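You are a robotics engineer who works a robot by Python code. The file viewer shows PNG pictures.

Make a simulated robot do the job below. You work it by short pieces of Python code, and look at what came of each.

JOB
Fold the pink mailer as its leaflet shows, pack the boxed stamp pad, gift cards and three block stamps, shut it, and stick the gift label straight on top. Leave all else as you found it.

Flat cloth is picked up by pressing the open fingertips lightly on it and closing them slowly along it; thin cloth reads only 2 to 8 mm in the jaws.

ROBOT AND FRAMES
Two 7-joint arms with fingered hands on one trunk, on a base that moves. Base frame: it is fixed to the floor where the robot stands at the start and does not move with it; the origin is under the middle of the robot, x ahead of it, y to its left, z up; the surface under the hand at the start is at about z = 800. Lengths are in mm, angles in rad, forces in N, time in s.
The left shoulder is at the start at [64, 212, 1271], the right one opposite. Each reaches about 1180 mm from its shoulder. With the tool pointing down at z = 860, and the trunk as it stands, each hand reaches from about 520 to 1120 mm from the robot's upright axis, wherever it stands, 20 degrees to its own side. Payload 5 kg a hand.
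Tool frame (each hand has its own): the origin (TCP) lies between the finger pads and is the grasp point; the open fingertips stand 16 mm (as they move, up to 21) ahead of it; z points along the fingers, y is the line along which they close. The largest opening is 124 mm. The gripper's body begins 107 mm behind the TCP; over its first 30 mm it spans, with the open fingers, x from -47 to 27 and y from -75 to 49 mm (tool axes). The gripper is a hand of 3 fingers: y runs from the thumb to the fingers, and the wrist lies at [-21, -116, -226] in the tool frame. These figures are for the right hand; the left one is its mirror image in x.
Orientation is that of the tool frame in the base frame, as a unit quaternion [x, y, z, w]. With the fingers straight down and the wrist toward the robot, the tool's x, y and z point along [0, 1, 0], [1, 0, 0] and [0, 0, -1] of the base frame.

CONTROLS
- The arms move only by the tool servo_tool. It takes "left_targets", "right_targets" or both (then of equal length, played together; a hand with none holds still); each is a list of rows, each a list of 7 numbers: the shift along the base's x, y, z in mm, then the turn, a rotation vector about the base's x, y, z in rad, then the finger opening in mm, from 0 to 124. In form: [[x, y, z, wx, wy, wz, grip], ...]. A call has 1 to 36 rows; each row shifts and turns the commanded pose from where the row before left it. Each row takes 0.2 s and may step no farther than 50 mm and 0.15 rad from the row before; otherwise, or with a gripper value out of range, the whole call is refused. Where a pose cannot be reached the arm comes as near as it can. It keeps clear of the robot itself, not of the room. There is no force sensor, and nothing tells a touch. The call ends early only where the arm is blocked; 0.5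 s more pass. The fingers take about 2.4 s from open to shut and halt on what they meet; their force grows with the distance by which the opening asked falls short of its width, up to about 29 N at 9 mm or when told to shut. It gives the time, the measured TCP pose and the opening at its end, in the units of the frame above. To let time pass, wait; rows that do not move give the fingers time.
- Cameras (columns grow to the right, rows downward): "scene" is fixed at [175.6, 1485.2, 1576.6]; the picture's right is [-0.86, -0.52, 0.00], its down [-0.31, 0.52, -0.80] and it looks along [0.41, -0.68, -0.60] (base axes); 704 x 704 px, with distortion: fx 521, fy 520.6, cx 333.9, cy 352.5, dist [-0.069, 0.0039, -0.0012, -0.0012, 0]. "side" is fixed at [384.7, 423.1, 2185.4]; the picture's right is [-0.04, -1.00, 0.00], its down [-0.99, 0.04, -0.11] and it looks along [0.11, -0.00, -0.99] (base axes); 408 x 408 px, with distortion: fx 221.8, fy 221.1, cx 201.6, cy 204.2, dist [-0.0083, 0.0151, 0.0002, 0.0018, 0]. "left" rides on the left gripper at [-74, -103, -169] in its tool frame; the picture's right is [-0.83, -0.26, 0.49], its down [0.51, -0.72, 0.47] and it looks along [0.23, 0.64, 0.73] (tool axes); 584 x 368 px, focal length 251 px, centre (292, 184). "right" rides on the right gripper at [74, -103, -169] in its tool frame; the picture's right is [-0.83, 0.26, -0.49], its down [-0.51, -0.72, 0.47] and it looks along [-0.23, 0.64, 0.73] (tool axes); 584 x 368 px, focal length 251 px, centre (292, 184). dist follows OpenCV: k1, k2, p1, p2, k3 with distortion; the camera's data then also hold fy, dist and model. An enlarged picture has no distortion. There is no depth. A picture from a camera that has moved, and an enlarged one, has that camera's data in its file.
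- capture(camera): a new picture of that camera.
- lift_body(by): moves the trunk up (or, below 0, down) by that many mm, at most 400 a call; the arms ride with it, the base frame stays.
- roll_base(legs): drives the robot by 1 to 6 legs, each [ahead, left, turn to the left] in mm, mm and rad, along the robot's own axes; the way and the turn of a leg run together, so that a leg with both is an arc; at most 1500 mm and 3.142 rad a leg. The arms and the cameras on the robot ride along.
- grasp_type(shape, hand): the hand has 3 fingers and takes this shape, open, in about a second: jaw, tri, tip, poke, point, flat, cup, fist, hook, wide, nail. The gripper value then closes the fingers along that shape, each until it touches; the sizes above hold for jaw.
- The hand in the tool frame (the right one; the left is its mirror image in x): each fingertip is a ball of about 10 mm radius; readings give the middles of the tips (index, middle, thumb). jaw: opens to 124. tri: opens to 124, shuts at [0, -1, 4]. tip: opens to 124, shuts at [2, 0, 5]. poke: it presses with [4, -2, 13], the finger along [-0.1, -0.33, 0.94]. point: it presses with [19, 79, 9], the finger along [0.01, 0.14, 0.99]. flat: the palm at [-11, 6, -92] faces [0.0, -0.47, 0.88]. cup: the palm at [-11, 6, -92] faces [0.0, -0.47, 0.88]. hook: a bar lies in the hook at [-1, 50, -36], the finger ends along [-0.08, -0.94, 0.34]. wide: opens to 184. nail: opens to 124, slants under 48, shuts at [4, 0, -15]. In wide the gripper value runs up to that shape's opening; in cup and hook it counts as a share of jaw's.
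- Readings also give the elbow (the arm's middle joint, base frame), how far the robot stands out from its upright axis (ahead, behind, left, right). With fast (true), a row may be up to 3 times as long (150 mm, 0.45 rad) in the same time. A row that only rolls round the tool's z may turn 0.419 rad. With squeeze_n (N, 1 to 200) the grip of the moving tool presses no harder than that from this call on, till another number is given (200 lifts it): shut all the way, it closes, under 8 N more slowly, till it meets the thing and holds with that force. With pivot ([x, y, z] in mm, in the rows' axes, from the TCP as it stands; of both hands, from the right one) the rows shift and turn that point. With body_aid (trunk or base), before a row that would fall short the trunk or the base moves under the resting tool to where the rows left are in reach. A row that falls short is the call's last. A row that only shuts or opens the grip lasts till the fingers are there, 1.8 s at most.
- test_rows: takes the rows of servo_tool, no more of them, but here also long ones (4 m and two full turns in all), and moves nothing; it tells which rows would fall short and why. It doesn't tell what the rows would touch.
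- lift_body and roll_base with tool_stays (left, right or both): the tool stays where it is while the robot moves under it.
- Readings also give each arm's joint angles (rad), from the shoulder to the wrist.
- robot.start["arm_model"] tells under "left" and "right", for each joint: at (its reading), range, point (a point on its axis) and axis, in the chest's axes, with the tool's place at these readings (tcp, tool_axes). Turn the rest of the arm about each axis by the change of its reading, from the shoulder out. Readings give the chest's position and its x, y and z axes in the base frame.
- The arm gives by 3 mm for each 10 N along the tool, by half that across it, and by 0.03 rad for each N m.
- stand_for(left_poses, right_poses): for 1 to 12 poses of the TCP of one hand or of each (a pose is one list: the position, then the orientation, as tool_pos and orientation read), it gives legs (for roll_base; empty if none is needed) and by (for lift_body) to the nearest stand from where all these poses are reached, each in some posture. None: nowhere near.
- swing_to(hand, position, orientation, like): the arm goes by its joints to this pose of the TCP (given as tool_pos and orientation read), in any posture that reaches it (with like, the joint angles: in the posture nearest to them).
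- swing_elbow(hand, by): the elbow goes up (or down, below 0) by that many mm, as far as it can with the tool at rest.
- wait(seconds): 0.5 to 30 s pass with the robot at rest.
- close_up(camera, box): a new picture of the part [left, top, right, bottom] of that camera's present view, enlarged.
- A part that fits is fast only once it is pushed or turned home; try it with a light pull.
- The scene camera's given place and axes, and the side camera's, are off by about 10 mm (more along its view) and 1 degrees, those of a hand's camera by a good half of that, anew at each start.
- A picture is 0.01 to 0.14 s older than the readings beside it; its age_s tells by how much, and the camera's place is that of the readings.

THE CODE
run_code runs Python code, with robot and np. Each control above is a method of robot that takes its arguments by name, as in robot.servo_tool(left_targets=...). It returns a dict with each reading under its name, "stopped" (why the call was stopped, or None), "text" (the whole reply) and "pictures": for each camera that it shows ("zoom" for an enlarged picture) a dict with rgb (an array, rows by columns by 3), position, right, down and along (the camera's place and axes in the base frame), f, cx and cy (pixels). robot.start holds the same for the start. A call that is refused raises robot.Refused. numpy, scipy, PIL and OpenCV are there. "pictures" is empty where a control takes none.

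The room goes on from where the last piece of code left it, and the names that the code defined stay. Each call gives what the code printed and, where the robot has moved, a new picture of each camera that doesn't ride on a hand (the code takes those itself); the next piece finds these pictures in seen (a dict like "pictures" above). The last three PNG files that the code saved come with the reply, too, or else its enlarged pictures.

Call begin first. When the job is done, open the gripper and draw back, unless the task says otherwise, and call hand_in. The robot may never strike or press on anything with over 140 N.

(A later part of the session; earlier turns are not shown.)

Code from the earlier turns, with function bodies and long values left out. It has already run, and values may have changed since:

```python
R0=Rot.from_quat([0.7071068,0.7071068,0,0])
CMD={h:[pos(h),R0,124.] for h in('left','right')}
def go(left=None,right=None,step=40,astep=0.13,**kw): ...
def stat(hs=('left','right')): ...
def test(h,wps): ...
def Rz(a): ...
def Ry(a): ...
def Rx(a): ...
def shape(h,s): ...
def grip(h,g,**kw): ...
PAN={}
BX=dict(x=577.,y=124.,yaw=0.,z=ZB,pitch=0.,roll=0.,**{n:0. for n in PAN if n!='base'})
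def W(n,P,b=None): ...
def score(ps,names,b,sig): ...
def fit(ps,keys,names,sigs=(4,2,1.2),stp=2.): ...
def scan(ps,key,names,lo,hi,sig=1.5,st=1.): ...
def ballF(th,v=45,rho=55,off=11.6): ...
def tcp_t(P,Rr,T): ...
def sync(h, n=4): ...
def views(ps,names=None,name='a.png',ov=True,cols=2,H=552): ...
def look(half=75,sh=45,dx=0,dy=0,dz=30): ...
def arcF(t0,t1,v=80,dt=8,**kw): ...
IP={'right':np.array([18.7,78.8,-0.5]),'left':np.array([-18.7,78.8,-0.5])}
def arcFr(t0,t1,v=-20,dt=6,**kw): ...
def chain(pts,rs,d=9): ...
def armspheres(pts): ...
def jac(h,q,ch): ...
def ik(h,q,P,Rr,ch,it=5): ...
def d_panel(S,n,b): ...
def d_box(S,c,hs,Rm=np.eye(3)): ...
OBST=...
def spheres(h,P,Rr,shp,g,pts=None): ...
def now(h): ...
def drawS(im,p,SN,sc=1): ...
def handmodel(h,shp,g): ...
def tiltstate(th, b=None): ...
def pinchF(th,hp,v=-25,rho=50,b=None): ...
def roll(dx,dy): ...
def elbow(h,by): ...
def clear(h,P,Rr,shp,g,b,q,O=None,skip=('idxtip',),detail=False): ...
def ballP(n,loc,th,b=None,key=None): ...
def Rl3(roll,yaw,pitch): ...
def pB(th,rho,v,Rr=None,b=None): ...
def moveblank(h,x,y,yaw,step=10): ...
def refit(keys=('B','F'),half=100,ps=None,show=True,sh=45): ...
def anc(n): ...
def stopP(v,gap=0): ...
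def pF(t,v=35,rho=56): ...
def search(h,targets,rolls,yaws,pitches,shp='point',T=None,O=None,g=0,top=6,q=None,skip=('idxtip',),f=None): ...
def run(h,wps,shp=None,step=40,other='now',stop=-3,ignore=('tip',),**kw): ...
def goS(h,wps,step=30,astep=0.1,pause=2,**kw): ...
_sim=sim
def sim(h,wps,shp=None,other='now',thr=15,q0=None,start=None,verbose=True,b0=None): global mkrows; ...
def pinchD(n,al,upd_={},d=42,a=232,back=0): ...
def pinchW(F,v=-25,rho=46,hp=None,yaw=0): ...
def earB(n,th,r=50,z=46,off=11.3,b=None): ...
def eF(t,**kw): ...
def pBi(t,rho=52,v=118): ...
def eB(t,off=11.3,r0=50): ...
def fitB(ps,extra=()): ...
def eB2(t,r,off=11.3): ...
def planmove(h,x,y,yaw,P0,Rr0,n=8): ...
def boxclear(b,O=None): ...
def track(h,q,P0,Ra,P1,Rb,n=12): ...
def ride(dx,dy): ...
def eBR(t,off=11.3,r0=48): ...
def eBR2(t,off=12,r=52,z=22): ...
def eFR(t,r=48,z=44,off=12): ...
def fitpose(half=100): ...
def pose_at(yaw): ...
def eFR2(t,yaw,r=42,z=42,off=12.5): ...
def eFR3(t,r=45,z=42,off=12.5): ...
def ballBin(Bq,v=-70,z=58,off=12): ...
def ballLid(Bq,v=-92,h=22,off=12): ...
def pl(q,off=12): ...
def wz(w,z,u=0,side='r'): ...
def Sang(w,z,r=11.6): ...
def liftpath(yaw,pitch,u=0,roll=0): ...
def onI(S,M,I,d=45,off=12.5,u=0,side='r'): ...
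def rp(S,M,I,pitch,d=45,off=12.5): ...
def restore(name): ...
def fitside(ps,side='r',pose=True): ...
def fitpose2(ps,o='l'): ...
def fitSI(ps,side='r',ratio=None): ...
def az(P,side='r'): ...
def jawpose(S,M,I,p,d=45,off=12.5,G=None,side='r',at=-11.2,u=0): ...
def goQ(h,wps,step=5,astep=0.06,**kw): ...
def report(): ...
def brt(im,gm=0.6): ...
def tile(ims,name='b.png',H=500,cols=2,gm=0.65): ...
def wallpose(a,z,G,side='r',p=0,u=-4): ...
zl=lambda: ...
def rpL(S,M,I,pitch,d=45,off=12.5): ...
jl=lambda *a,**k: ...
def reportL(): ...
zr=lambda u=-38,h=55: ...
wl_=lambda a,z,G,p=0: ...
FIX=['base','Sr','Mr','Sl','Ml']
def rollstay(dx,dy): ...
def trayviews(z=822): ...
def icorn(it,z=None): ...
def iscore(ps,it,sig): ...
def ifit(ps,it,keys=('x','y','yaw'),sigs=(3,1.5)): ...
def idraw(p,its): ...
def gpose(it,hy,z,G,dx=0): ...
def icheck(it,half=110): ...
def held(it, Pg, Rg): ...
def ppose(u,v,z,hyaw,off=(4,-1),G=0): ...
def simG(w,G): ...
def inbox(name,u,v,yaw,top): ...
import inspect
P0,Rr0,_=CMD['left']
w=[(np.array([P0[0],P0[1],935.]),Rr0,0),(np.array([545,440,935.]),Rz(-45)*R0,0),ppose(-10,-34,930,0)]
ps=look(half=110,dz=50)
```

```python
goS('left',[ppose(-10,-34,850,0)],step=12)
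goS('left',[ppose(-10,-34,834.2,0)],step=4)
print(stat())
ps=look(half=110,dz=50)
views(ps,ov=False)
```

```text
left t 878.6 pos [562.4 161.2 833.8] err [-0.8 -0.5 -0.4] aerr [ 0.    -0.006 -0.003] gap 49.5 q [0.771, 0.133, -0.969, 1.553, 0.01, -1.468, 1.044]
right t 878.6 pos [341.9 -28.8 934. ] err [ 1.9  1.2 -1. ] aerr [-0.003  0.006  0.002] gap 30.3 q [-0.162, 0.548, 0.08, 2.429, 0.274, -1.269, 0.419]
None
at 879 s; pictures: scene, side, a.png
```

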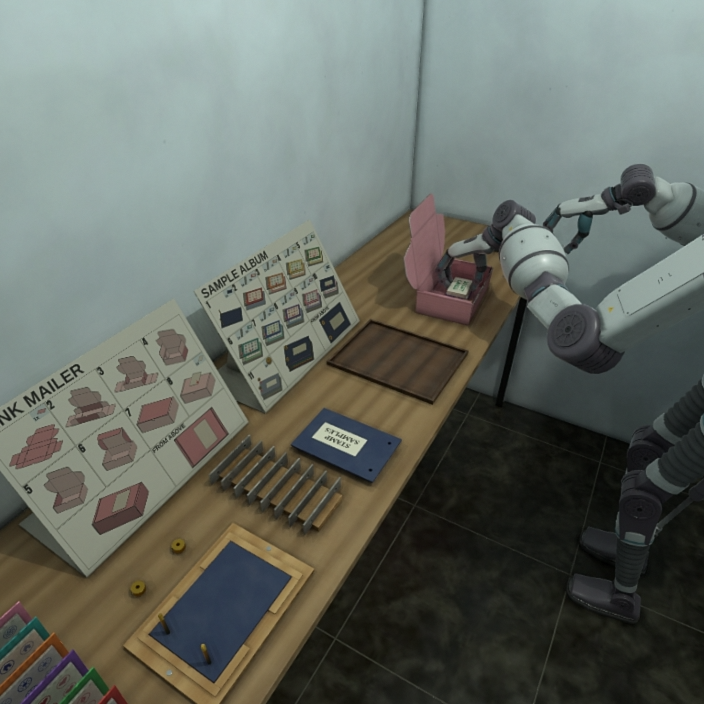

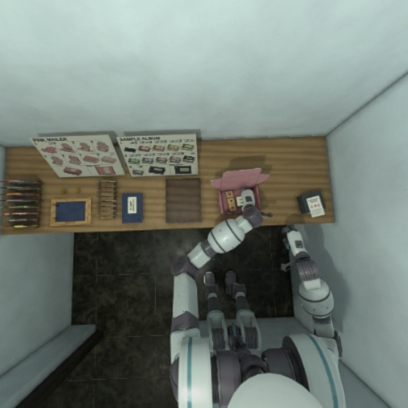

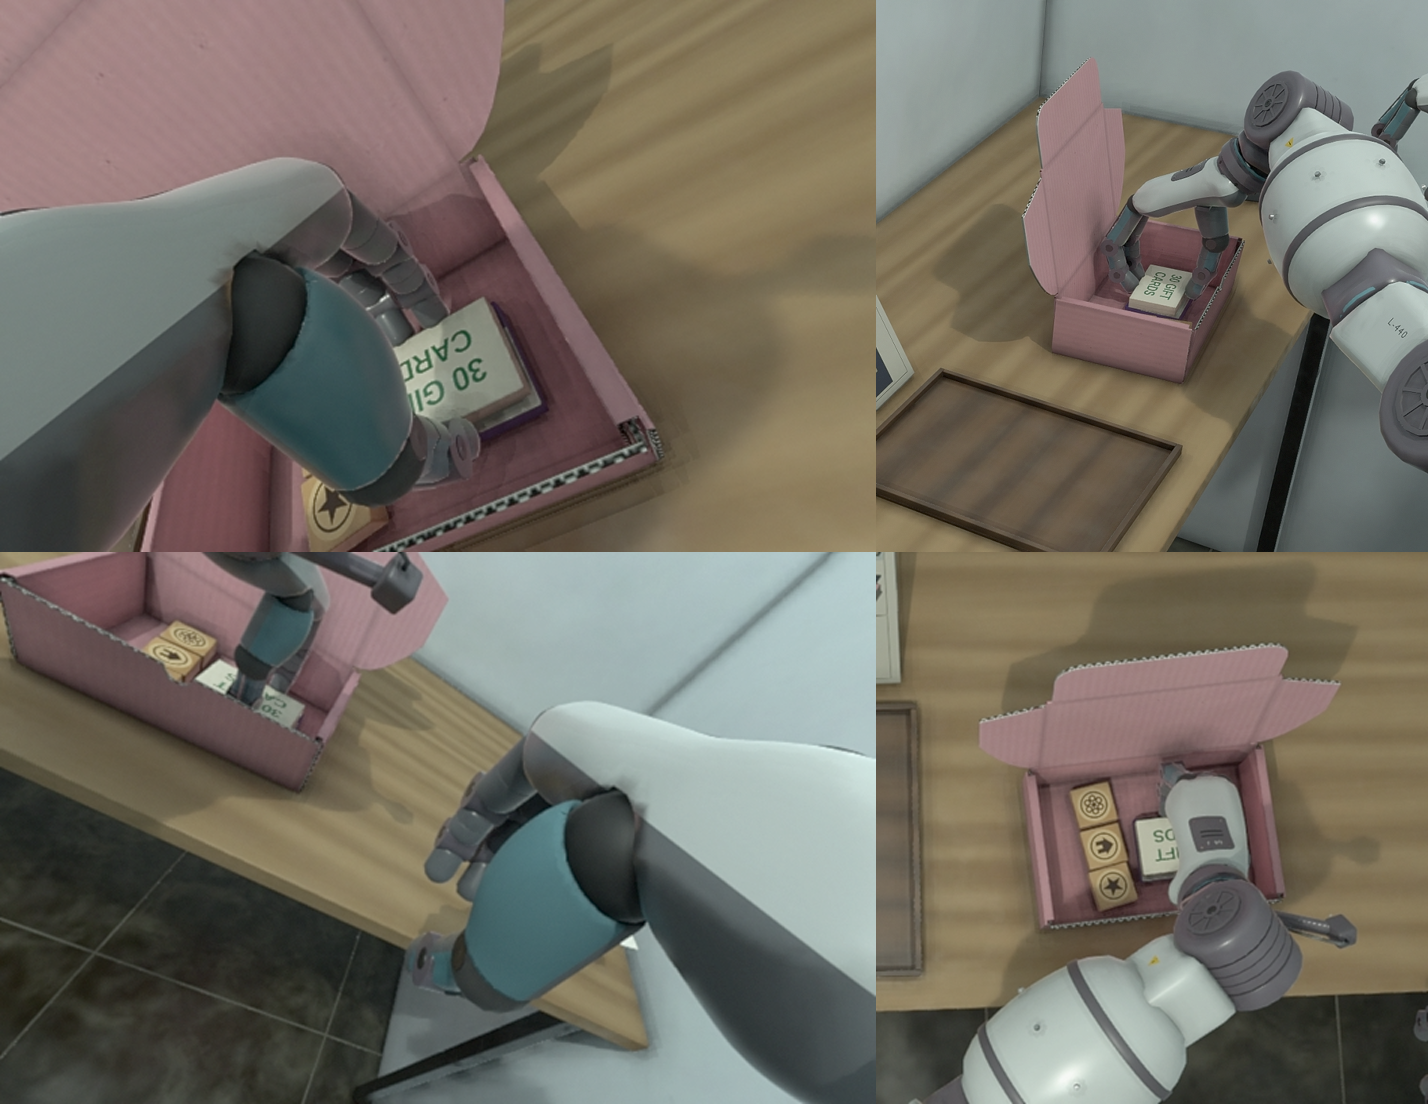

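```python
grip('left',66)
goS('left',[ppose(-10,-34,850,0,G=66)],step=6)
goS('left',[ppose(-10,-34,935,0,G=66)],step=20)
w=[(np.array([440,330,950.]),Rz(5)*R0,66)]
sim('left',w)
goS('left',w,step=35)
ps=look(half=130,dz=70)
views(ps,ov=True)
```

```text
0 elb [117 688 992] q [ 0.6  0.5 -0.8  2.2  0.2 -1.7  1. ]
at 885 s; pictures: scene, side, a.png
```

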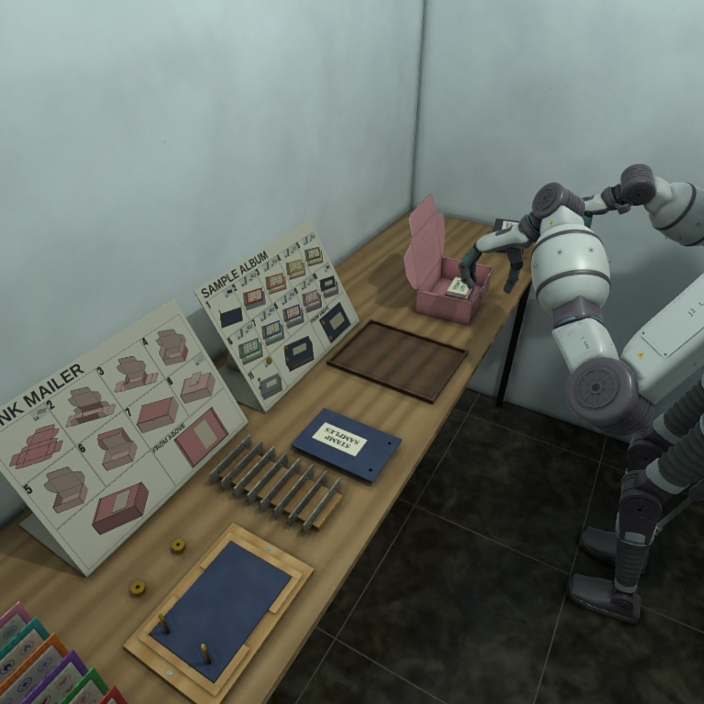

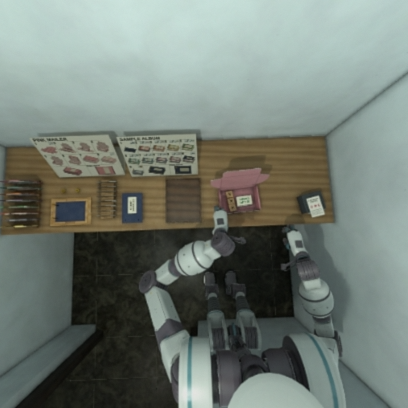

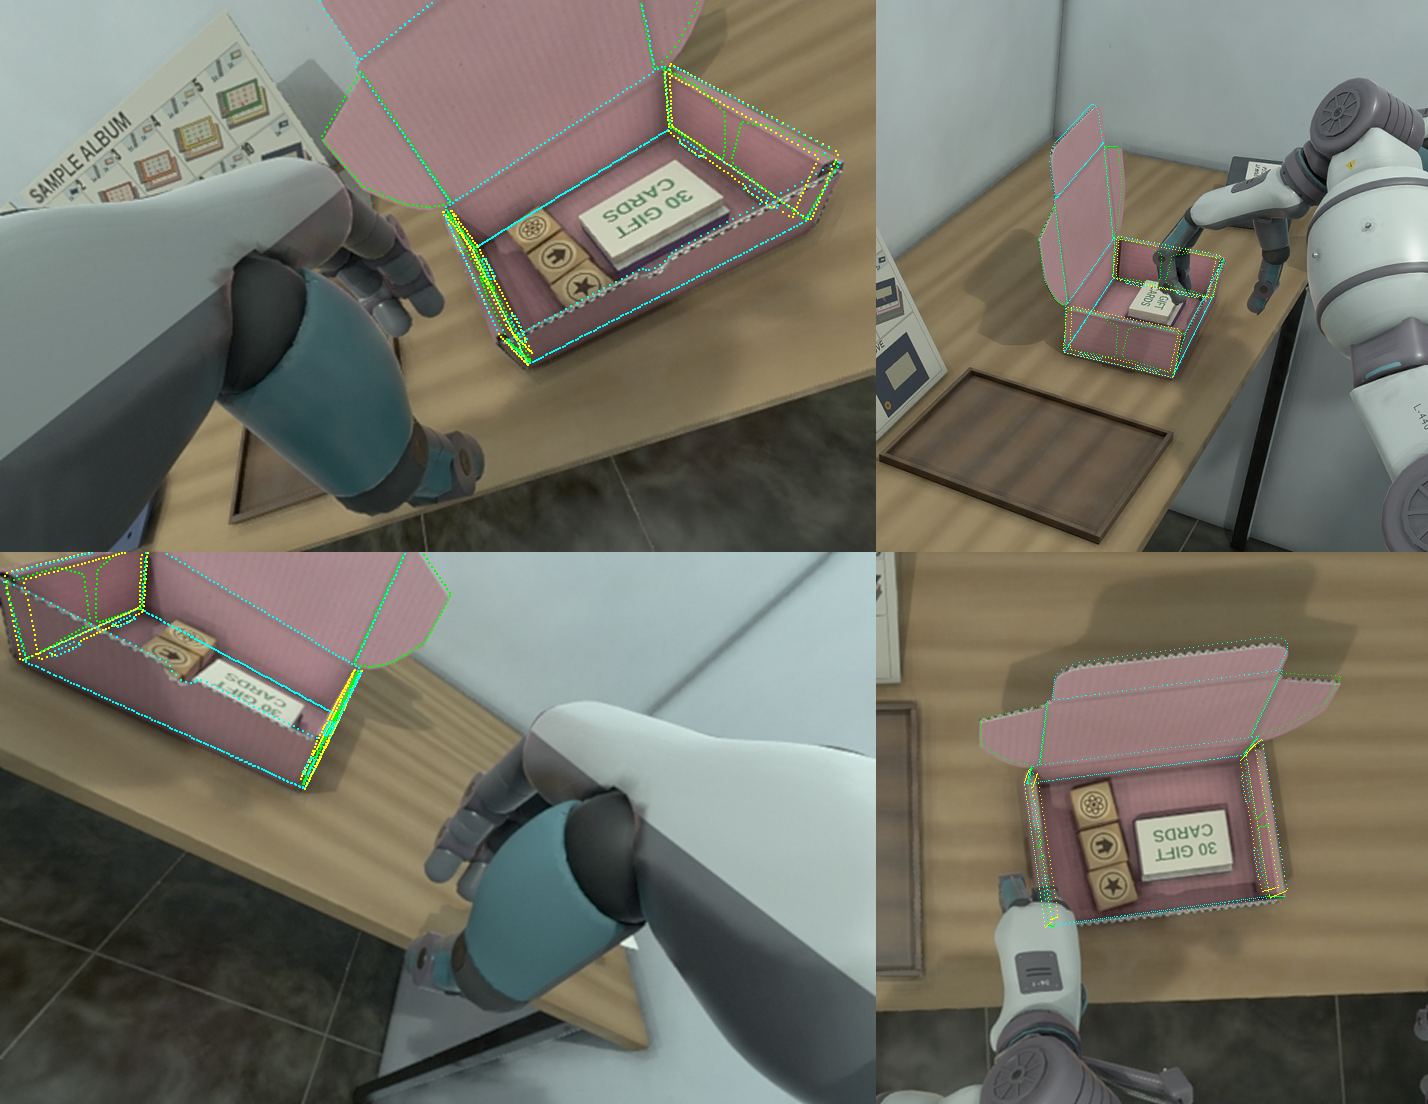

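```python
r=robot.close_up(camera='scene',box=[0,400,260,580])
from PIL import Image
Image.fromarray(r['pictures']['zoom']['rgb']).save('a.png')
for n in ['sim','search','Rl3','tcp_t','pinchW','wallpose','goS','goQ','go','clear','boxclear','now','W','toB']:
    try:
        c,s=restore(n); print('#',n,c); print(s)
    except Exception as e: print(n,e)
```

```text
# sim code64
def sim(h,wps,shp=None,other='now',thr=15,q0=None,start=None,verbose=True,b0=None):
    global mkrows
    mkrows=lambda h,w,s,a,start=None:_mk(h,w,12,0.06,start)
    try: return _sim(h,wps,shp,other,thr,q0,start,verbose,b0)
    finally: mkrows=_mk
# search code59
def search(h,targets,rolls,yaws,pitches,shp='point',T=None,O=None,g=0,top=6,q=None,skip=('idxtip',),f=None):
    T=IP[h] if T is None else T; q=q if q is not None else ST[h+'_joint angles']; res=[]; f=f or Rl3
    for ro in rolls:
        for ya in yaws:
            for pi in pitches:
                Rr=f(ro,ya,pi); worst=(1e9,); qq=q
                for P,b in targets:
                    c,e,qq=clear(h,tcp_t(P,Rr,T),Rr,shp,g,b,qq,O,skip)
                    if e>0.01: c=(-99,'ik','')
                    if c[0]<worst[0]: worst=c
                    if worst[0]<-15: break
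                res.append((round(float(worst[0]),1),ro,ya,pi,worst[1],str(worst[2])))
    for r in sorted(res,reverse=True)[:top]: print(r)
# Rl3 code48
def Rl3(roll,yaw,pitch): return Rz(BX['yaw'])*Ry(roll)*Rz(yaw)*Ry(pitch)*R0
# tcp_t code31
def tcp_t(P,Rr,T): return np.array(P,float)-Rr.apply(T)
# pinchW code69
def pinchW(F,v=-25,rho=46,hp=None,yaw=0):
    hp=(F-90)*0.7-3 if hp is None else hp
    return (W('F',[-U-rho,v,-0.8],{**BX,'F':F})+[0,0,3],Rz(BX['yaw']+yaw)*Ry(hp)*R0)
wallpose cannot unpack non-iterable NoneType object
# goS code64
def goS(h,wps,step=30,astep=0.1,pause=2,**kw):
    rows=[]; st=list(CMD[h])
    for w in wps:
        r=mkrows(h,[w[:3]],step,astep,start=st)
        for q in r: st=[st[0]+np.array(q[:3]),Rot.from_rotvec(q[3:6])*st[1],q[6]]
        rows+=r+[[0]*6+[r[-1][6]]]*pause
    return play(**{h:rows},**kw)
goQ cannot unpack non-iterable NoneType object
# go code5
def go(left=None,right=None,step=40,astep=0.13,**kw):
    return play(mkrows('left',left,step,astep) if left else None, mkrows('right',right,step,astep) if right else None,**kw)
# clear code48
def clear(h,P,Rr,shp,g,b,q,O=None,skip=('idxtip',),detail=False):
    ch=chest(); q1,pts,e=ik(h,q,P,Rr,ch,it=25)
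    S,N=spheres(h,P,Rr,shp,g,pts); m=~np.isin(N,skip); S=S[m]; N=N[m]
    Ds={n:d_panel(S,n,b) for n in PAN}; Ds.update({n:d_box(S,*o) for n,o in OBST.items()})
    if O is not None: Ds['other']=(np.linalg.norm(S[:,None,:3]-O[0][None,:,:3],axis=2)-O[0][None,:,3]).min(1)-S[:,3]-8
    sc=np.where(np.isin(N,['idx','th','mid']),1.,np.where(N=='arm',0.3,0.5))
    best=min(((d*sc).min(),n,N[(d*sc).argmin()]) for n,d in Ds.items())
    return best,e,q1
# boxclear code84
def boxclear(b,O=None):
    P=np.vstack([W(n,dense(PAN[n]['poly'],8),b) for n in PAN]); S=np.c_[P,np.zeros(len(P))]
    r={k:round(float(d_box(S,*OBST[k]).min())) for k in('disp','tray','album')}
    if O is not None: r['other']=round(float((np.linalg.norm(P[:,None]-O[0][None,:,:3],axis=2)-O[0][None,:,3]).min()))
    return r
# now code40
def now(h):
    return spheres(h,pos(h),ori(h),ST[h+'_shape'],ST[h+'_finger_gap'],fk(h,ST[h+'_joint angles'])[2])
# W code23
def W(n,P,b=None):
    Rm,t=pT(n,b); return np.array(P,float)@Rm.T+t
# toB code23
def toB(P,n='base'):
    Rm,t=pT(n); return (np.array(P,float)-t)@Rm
at 885 s; pictures: a.png
```

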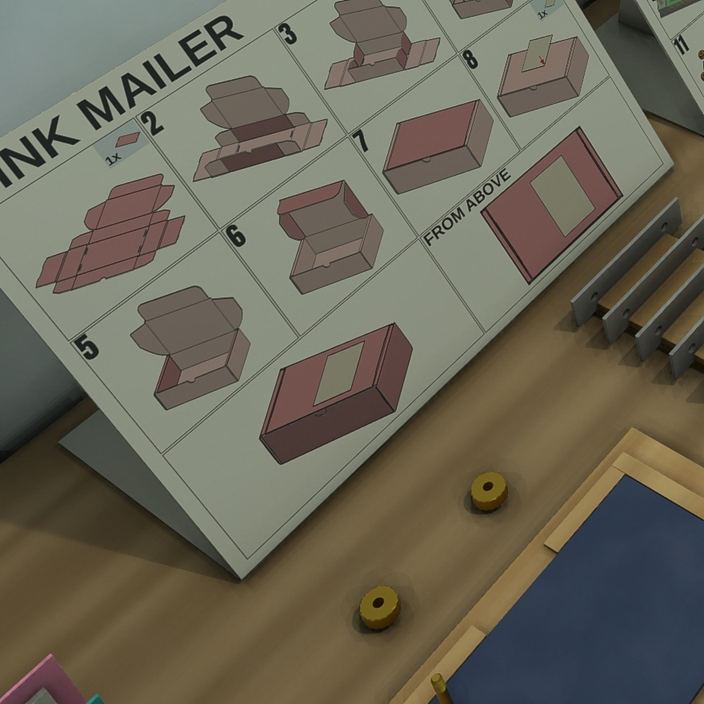

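```python
for n in ['_sim','spheres','pT','simG','ik','mkrows','_mk','play','d_panel','look','fit']:
    try:
        c,s=restore(n); print('#',n,c); print(s)
    except Exception as e: print(n,e)
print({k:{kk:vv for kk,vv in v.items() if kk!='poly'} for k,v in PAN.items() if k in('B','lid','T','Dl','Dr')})
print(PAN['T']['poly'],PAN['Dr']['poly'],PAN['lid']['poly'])
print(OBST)
```

```text
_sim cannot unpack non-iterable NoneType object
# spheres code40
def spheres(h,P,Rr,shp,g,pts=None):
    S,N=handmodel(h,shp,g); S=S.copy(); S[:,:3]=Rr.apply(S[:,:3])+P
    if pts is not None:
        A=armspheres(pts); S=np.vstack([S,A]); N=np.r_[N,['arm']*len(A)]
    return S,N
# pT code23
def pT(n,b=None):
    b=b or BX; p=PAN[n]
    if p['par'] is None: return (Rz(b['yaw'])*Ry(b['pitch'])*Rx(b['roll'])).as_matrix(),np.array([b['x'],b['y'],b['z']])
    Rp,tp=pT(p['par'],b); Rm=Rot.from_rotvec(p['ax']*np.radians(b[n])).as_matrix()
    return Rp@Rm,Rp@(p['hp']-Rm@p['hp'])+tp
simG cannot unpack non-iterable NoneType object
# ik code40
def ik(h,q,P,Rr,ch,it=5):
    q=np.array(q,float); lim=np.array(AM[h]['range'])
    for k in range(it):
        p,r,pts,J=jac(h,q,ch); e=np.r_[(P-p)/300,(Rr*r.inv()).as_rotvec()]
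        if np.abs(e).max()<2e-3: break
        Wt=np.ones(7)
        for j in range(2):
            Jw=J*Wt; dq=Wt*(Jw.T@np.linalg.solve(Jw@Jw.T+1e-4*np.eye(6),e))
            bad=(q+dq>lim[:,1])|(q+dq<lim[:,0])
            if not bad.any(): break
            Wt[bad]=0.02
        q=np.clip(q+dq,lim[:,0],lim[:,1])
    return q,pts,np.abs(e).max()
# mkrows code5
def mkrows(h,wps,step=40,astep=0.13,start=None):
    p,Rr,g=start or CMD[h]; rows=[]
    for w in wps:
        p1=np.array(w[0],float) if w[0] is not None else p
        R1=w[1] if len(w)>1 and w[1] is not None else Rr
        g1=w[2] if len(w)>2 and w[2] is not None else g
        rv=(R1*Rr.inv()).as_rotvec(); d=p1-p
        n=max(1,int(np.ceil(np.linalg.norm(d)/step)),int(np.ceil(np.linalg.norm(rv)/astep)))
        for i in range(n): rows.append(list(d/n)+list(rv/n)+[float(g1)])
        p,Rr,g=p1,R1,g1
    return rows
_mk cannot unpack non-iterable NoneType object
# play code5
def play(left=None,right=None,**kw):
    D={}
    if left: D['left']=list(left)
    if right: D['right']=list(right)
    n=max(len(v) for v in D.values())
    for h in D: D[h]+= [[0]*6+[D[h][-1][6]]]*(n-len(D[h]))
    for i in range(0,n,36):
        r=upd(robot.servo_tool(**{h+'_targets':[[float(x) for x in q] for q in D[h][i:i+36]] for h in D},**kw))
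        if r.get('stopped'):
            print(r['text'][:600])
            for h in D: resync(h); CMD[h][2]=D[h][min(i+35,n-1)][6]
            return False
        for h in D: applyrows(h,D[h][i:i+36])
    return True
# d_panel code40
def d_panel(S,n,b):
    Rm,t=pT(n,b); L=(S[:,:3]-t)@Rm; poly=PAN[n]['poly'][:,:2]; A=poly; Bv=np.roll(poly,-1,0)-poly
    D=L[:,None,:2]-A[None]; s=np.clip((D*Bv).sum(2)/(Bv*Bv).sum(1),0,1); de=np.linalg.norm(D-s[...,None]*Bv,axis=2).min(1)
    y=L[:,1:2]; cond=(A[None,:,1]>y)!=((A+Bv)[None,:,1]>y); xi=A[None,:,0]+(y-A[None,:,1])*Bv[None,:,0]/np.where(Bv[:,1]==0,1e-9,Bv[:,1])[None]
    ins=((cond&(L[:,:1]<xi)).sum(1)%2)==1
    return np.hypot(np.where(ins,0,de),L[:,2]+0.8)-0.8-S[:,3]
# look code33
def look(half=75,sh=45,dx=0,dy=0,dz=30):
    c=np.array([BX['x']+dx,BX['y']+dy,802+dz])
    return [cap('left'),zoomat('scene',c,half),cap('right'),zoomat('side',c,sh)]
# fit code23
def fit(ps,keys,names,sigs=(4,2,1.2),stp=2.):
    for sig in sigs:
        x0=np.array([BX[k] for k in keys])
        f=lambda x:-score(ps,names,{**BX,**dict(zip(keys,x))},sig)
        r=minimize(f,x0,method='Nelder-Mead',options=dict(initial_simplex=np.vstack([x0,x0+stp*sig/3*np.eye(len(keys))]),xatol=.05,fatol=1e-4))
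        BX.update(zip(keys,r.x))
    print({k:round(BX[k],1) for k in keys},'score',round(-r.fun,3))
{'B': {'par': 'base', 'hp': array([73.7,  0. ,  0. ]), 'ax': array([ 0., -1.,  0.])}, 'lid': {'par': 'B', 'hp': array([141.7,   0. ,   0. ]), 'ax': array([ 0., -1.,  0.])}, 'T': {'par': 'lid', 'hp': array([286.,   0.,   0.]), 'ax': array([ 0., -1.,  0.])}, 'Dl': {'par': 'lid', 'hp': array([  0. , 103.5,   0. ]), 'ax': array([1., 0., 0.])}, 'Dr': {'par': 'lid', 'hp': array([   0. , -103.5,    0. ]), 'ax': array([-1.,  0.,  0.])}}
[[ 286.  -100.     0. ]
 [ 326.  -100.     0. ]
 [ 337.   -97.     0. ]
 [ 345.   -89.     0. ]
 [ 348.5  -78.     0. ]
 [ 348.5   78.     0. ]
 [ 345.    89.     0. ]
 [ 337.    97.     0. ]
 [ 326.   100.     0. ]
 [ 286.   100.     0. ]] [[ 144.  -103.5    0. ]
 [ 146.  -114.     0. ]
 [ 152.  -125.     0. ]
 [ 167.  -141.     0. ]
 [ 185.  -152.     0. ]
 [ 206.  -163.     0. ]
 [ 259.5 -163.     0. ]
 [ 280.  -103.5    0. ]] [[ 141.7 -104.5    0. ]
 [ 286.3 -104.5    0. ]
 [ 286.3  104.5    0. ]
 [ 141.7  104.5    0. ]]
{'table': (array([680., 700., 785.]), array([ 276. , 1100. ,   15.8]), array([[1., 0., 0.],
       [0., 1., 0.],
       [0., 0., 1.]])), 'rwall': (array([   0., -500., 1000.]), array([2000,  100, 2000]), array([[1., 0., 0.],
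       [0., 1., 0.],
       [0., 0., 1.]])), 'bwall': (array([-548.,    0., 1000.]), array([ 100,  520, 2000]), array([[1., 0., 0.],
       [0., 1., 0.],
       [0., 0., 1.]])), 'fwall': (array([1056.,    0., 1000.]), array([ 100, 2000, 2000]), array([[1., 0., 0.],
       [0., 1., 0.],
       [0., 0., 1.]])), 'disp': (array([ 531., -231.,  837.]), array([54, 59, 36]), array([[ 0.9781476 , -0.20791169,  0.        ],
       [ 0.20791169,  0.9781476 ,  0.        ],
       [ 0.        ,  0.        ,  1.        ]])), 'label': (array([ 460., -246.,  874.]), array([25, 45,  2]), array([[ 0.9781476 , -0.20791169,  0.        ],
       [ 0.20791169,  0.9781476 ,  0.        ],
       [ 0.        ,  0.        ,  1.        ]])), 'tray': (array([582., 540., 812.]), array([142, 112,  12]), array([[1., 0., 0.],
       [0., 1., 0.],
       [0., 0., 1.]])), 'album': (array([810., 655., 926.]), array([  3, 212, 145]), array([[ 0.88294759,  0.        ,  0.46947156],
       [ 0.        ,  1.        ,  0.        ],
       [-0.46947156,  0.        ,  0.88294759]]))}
at 885 s; pictures: none, as the robot has not moved
```

```python
for n in ['handmodel','armspheres','restore']:
    try:
        c,s=restore(n); print('#',n,c); print(s)
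    except Exception as e: print(n,e)
import linecache
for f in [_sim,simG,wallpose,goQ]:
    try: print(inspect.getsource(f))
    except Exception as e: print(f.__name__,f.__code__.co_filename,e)
for shp,g in [('jaw',0),('jaw',40),('point',0)]:
    S,N=handmodel('right',shp,g); print(shp,g); print([(n,*np.round(s).astype(int).tolist()) for n,s in zip(N,S)])
```

```text
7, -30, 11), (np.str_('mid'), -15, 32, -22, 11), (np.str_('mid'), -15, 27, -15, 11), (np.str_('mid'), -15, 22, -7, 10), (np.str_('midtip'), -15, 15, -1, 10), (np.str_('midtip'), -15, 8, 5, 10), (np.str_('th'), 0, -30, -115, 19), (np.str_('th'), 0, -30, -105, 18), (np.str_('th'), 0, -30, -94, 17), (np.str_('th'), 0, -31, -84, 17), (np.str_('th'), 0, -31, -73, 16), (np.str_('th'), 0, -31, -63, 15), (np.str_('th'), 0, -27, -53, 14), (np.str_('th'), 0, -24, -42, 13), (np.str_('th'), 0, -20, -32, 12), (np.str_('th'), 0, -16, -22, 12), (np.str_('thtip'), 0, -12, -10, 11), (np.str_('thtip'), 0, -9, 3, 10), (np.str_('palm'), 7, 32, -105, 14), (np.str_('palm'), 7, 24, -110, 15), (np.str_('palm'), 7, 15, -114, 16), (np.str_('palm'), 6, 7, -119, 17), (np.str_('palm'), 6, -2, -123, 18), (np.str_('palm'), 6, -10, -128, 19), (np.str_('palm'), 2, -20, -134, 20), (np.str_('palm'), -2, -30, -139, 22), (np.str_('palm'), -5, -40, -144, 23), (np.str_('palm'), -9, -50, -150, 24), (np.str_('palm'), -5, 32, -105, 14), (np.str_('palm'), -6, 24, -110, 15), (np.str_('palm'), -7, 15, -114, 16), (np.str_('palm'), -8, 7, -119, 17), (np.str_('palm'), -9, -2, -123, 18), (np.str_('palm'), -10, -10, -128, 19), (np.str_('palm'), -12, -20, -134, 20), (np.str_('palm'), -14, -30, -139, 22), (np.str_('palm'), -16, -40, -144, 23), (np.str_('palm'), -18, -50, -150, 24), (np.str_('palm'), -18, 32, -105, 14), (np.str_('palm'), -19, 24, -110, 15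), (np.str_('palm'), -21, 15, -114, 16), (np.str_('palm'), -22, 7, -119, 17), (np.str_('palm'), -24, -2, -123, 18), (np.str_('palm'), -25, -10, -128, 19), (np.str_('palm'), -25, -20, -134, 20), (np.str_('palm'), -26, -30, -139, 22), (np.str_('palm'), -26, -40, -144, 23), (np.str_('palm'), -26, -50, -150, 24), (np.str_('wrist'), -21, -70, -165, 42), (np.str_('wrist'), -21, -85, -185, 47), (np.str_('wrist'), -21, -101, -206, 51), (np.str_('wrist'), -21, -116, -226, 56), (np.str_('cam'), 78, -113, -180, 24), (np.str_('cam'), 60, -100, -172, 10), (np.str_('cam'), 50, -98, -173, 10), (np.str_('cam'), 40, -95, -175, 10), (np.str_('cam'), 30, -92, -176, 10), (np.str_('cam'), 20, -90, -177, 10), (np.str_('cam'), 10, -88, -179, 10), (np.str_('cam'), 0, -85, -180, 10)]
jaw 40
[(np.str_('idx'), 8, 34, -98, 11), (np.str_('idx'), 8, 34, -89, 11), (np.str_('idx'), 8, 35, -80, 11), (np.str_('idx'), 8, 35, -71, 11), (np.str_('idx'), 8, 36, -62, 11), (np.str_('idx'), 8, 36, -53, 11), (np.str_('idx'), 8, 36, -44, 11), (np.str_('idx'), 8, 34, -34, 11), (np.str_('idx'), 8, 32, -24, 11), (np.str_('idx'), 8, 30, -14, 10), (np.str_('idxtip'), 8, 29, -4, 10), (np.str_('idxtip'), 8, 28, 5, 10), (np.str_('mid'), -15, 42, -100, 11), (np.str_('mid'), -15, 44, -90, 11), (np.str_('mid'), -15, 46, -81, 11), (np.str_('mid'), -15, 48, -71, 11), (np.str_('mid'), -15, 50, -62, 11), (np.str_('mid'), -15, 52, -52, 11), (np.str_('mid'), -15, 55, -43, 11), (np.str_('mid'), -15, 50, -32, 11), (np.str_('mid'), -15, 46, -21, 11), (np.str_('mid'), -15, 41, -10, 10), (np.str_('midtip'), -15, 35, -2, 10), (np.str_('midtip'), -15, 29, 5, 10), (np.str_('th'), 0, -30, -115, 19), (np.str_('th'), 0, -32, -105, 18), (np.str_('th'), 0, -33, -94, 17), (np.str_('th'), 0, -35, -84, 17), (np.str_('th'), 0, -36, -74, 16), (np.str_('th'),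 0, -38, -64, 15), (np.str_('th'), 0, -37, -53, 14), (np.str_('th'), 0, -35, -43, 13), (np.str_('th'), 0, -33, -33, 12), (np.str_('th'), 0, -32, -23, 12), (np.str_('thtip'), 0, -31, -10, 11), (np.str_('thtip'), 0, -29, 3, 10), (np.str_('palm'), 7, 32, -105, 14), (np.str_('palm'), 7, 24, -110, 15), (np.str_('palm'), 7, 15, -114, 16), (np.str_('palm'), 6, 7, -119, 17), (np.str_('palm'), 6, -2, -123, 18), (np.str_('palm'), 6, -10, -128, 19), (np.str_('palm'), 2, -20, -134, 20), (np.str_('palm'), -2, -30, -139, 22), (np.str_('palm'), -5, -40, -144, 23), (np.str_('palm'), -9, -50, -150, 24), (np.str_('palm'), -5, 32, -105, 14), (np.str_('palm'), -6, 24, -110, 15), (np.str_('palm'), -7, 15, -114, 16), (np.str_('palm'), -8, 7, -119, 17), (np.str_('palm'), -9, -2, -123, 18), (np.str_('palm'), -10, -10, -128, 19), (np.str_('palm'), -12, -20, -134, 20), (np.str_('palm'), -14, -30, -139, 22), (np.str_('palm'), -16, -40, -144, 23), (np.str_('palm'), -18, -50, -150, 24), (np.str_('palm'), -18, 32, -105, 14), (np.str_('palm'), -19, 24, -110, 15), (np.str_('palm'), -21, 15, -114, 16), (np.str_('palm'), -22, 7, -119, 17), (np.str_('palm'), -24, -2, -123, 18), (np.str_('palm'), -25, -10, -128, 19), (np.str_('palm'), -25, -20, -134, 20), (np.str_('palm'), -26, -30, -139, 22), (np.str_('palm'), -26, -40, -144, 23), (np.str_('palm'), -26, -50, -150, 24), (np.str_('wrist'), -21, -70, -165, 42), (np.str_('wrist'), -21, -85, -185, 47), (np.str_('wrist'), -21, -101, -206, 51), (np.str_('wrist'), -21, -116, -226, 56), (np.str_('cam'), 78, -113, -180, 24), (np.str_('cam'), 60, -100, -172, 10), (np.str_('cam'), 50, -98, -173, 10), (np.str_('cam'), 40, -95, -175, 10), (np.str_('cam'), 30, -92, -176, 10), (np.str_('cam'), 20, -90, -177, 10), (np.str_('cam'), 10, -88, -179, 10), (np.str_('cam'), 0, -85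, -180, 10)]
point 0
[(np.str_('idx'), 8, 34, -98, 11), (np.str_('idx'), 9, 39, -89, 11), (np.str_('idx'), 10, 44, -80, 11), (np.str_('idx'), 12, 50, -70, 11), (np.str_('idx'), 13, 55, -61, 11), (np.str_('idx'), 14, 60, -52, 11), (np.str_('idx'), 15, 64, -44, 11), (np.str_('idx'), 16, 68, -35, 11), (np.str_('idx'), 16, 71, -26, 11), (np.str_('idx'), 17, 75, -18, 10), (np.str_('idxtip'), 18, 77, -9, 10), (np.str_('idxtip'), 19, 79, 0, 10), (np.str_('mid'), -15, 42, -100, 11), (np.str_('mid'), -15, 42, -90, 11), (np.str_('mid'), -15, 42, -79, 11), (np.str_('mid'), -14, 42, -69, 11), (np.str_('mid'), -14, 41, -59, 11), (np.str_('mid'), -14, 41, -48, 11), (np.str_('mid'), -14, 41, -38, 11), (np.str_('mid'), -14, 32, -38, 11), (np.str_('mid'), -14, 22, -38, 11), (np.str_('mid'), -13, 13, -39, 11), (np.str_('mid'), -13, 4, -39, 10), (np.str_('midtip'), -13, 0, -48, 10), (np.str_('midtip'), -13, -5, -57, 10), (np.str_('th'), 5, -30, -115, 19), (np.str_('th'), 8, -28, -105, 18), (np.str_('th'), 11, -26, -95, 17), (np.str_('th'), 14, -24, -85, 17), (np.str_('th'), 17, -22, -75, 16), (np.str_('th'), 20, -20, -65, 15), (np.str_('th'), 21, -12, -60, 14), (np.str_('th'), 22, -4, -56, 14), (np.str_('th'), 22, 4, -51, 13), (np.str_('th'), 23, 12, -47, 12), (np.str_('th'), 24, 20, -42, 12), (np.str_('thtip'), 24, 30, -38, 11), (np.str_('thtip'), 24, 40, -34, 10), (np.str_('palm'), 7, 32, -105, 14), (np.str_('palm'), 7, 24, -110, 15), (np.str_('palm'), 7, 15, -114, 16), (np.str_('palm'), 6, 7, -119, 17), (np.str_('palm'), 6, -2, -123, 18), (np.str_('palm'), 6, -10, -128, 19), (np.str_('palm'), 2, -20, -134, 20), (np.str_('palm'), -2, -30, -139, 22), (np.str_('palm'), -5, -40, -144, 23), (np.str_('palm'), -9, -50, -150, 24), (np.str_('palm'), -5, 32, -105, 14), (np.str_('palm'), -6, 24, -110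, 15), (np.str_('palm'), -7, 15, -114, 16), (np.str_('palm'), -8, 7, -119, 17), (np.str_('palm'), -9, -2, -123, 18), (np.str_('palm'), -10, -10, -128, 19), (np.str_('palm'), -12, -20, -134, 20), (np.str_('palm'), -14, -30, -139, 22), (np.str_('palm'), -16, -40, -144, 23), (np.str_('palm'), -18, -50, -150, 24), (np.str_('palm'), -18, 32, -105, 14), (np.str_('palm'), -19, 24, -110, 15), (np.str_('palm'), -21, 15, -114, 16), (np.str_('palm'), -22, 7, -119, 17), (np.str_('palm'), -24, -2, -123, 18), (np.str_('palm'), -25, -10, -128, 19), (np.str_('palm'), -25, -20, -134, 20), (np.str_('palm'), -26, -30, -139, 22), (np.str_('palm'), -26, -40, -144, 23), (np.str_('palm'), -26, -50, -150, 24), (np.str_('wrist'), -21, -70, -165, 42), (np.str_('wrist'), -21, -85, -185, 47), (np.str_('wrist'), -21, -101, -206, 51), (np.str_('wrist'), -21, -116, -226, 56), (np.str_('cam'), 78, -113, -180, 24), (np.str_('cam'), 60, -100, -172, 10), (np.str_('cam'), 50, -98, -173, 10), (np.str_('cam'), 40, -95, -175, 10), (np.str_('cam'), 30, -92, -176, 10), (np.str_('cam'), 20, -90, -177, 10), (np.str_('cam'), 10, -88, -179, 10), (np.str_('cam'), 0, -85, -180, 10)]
at 885 s; pictures: none, as the robot has not moved
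```

```python
fit(ps,['x','y','yaw'],FIX); fit(ps,['B','lid'],['lid','T','Dl','Dr'])
def holdT(h,v,rl=20,depth=28,pitch=None,G=0,up=0,b=None,yaw=0):
    b=b or BX; sg=1 if h=='right' else -1
    lean=90-(b['B']+b['lid']+b['T']); pitch=lean*0.6 if pitch is None else pitch
    return (W('T',[286+depth+up,v,-0.8],b),Rz(b['yaw']+yaw)*Ry(pitch)*Rx(sg*rl)*R0,G)
def dustp(h,D,r,yaw,rl=60,s=92,off=0,b=None):
    b=b or BX; sg=1 if h=='right' else -1; n='Dr' if h=='right' else 'Dl'
    lean=90-(b['B']+b['lid'])
    P=W(n,[141.7+s,-sg*(103.5+r),-1.6-10-off],{**b,n:D})
    Rr=Rz(b['yaw'])*Ry(lean)*Rz(sg*yaw)*Rx(sg*rl)*R0
    return (tcp_t(P,Rr,IP[h]),Rr,0,{n:D})
wl=[(np.array([500,260,1100.]),Rz(5)*R0,40),holdT('left',-50,G=40,up=70),holdT('left',-50,G=40),holdT('left',-50,G=0)]
ql,stl,Sl=sim('left',wl)
for rl in (45,60):
  for y0,y1 in((20,-20),(10,-30)):
    print(rl,y0,y1)
    wr=[dustp('right',0,110,y0,rl,off=12)]+[dustp('right',D,47-D*0.05,y0+(y1-y0)*D/130,rl) for D in (0,30,60,90,130)]
    sim('right',wr,shp='point',other=Sl)
```

```text
{'x': np.float64(566.3), 'y': np.float64(204.2), 'yaw': np.float64(4.7)} score 2.137
{'B': np.float64(89.1), 'lid': np.float64(-11.3)} score 1.781
0 elb [ 242  591 1053] q [ 0.9  0.3 -0.8  2.1  0.3 -2.   0.9]  
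1 elb [ 299  487 1110] q [ 1.1  0.  -0.6  1.4  0.4 -1.6  0.9]  midtip/T:11
2 elb [ 271  496 1071] q [ 1.   0.1 -0.6  1.4  0.4 -1.5  0.9]  
3 elb [ 271  496 1071] q [ 1.   0.1 -0.6  1.4  0.4 -1.5  0.9]  idxtip/T:-3 thtip/T:-2 midtip/T:-2 idx/T:0 th/T:6 midtip/lid:10 mid/T:10 thtip/lid:15
Traceback (most recent call last):
  File "code185", line 13, in <module>
    ql,stl,Sl=sim('left',wl)
    ^^^^^^^^^
ValueError: too many values to unpack (expected 3)
at 885 s; pictures: none, as the robot has not moved
```

```python
r=sim('left',wl,verbose=False)
print(type(r),len(r),[type(x) for x in r])
print([np.shape(x) if not isinstance(x,(list,tuple)) else len(x) for x in r])
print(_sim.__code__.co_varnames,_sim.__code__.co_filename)
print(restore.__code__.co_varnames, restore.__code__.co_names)
views(ps,ov=True)
```

```text
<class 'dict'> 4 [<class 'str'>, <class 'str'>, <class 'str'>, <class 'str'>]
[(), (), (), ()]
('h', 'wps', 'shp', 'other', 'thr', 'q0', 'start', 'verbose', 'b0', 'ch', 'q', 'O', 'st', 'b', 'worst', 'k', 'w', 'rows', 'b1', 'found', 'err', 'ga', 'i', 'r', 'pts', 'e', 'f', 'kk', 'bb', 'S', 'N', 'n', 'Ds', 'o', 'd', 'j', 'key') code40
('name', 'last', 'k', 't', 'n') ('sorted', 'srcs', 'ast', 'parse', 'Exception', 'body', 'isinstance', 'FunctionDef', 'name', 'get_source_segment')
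at 885 s; pictures: a.png
```

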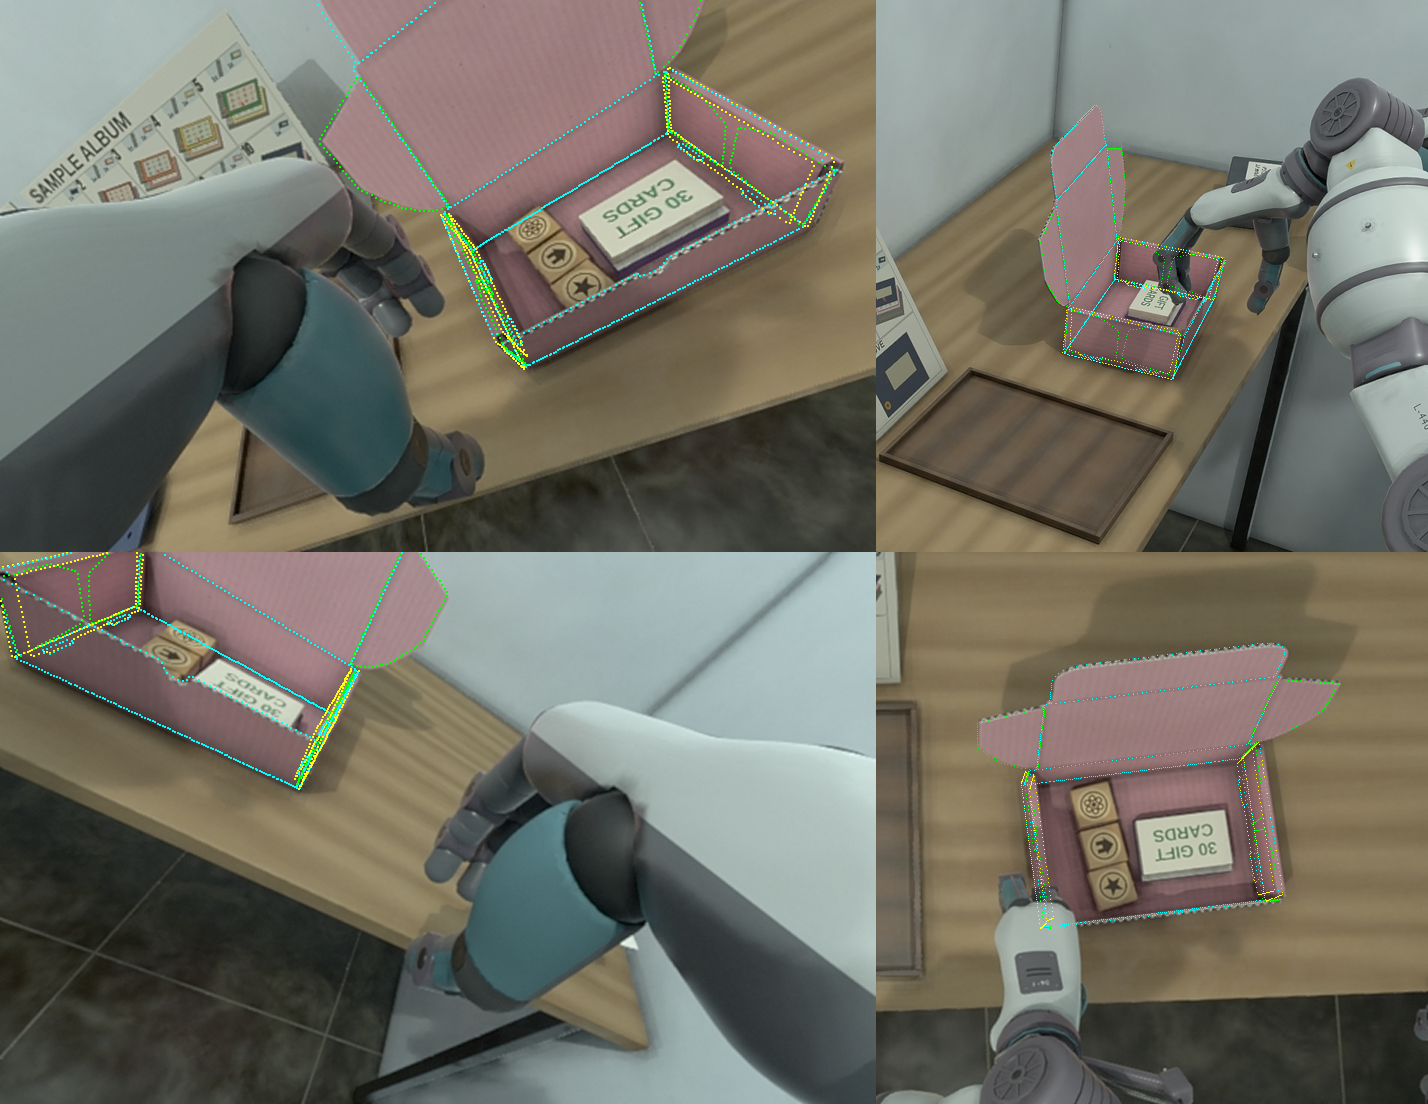

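```python
BX.update(x=568.7,y=200.5,yaw=5.3,B=86.1,lid=-7.8)
fit(ps,['lid','T','Dl','Dr'],['lid','T','Dl','Dr'],sigs=(2,1.2))
print(r.keys())
wl=[(np.array([500,260,1100.]),Rz(5)*R0,40),holdT('left',-50,G=40,up=70),holdT('left',-50,G=40),holdT('left',-50,G=0)]
SL=sim('left',wl,verbose=False)
for rl in (45,60):
  for y0,y1 in((20,-20),(10,-30)):
    print(rl,y0,y1)
    wr=[dustp('right',0,110,y0,rl,off=12)]+[dustp('right',D,47-D*0.05,y0+(y1-y0)*D/130,rl) for D in (0,30,60,90,130)]
    sim('right',wr,shp='point',other=SL['S'])
```

```text
{'lid': np.float64(-7.6), 'T': np.float64(2.1), 'Dl': np.float64(-1.6), 'Dr': np.float64(7.9)} score 1.682
dict_keys(['q', 'st', 'S', 'b'])
45 20 -20
0 elb [ 209 -154 1082] q [ 0.9  0.5 -0.1  0.9  1.3 -1.6 -0.2]  
1 elb [ 187 -139 1050] q [ 0.8  0.5 -0.1  1.1  1.3 -1.6 -0.1]  idxtip/Dr:0 idx/Dr:1
2 elb [ 131 -152 1015] q [ 0.7  0.5 -0.1  1.4  1.3 -1.5  0.2]  idxtip/Dr:0 idx/Dr:2 thtip/Dr:14
3 elb [  86 -153  990] q [ 0.5  0.5 -0.1  1.6  1.1 -1.4  0.4]  idxtip/Dr:-0 idx/Dr:7 thtip/Dr:15
4 elb [  57 -141  970] q [ 0.5  0.5 -0.1  1.8  1.  -1.4  0.6]  idxtip/Dr:-0 idx/Dr:11
5 elb [  45 -103  948] q [ 0.4  0.4 -0.1  1.9  0.7 -1.3  0.9]  idxtip/Dr:-1 idx/Dr:13
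45 10 -30
0 elb [ 168 -155 1044] q [ 0.8  0.5 -0.1  1.2  1.3 -1.5  0. ]  
1 elb [ 150 -137 1019] q [ 0.7  0.4 -0.1  1.3  1.2 -1.5  0.1]  idx/Dr:-2 idxtip/Dr:-1
2 elb [ 101 -143  992] q [ 0.6  0.5 -0.   1.6  1.1 -1.4  0.4]  idx/Dr:-0 idxtip/Dr:0 thtip/Dr:14
3 elb [  64 -135  970] q [ 0.5  0.4 -0.   1.8  1.  -1.4  0.6]  idxtip/Dr:0 idx/Dr:5 thtip/Dr:13
4 elb [  42 -113  951] q [ 0.4  0.4 -0.1  1.9  0.8 -1.4  0.8]  idxtip/Dr:-0 idx/Dr:9
5 elb [ 38 -64 932] q [ 0.4  0.3 -0.1  2.   0.4 -1.4  1. ]  idxtip/Dr:-1 idx/Dr:12
60 20 -20
0 elb [ 220 -143 1087] q [ 0.9  0.5 -0.1  0.8  1.5 -1.7 -0.2]  
1 elb [ 190 -126 1045] q [ 0.8  0.4 -0.1  1.   1.5 -1.6 -0. ]  idxtip/Dr:0 idx/Dr:2
2 elb [ 124 -137 1002] q [ 0.6  0.4 -0.   1.3  1.4 -1.5  0.2]  idxtip/Dr:0 idx/Dr:4
3 elb [  69 -135  972] q [ 0.5  0.4  0.   1.6  1.3 -1.4  0.4]  idxtip/Dr:-0 idx/Dr:9
4 elb [  30 -120  950] q [ 0.4  0.4  0.   1.7  1.1 -1.2  0.6]  idxtip/Dr:-0 idx/Dr:13
5 elb [  6 -78 927] q [ 0.3  0.3 -0.   1.9  0.8 -1.2  0.8]  idxtip/Dr:-1
60 10 -30
0 elb [ 168 -144 1037] q [ 0.8  0.5  0.   1.1  1.4 -1.5  0. ]  
1 elb [ 144 -124 1008] q [ 0.7  0.4 -0.   1.2  1.4 -1.5  0.2]  idx/Dr:-1 idxtip/Dr:-1
2 elb [  86 -127  976] q [ 0.5  0.4  0.   1.5  1.3 -1.4  0.3]  idxtip/Dr:0 idx/Dr:1
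3 elb [  38 -117  952] q [ 0.4  0.4  0.1  1.7  1.1 -1.3  0.6]  idxtip/Dr:0 idx/Dr:6
4 elb [  7 -91 932] q [ 0.3  0.3  0.   1.9  0.9 -1.2  0.8]  idxtip/Dr:-0 idx/Dr:11
5 elb [ -9 -31 911] q [ 0.3  0.2 -0.   2.   0.6 -1.2  1. ]  idxtip/Dr:-1 idx/Dr:15
at 885 s; pictures: none, as the robot has not moved
```

```python
shape('right','point')
w0=dustp('right',0,110,22,55,off=14)
wr=[(np.array([430,-60,1000.]),Rz(15)*Rx(30)*R0,0),w0[:3]]
sim('right',wr,shp='point',other=SL['S'])
print(test('right',wr)); print(test('left',wl[:2]))
go(left=wl[:2],right=wr,step=30,astep=0.1)
stat()
ps=look(half=130,dz=150,dx=60)
views(ps,ov=True)
```

```text
0 elb [ -59 -261 1025] q [ 0.2  0.7  0.2  2.   1.3 -1.3  0.1]  
1 elb [ 228 -152 1104] q [ 1.   0.5 -0.2  0.7  1.5 -1.6 -0.2]  
every row is in reach
right fingertips at the last pose, as now bent (base frame): [[712.0, 0.0, 956.0], [669.0, -106.0, 978.0], [692.0, -39.0, 984.0]]
every row is in reach
left fingertips at the last pose, as now bent (base frame): [[739.0, 156.0, 1101.0], [736.0, 179.0, 1093.0], [652.0, 156.0, 1108.0]]
left t 890.4 pos [ 697.2  161.2 1107. ] err [ 0.5 -1.  -1.2] aerr [-0.004 -0.     0.001] gap 39.4 q [1.147, 0.129, -0.745, 1.44, 0.524, -1.497, 1.009]
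right t 890.4 pos [644.  -45.3 955. ] err [1.3 1.  1.2] aerr [-0.002 -0.005  0.005] gap 119.2 q [0.981, 0.49, -0.19, 0.735, 1.503, -1.637, -0.232]
at 890 s; pictures: scene, side, a.png
```

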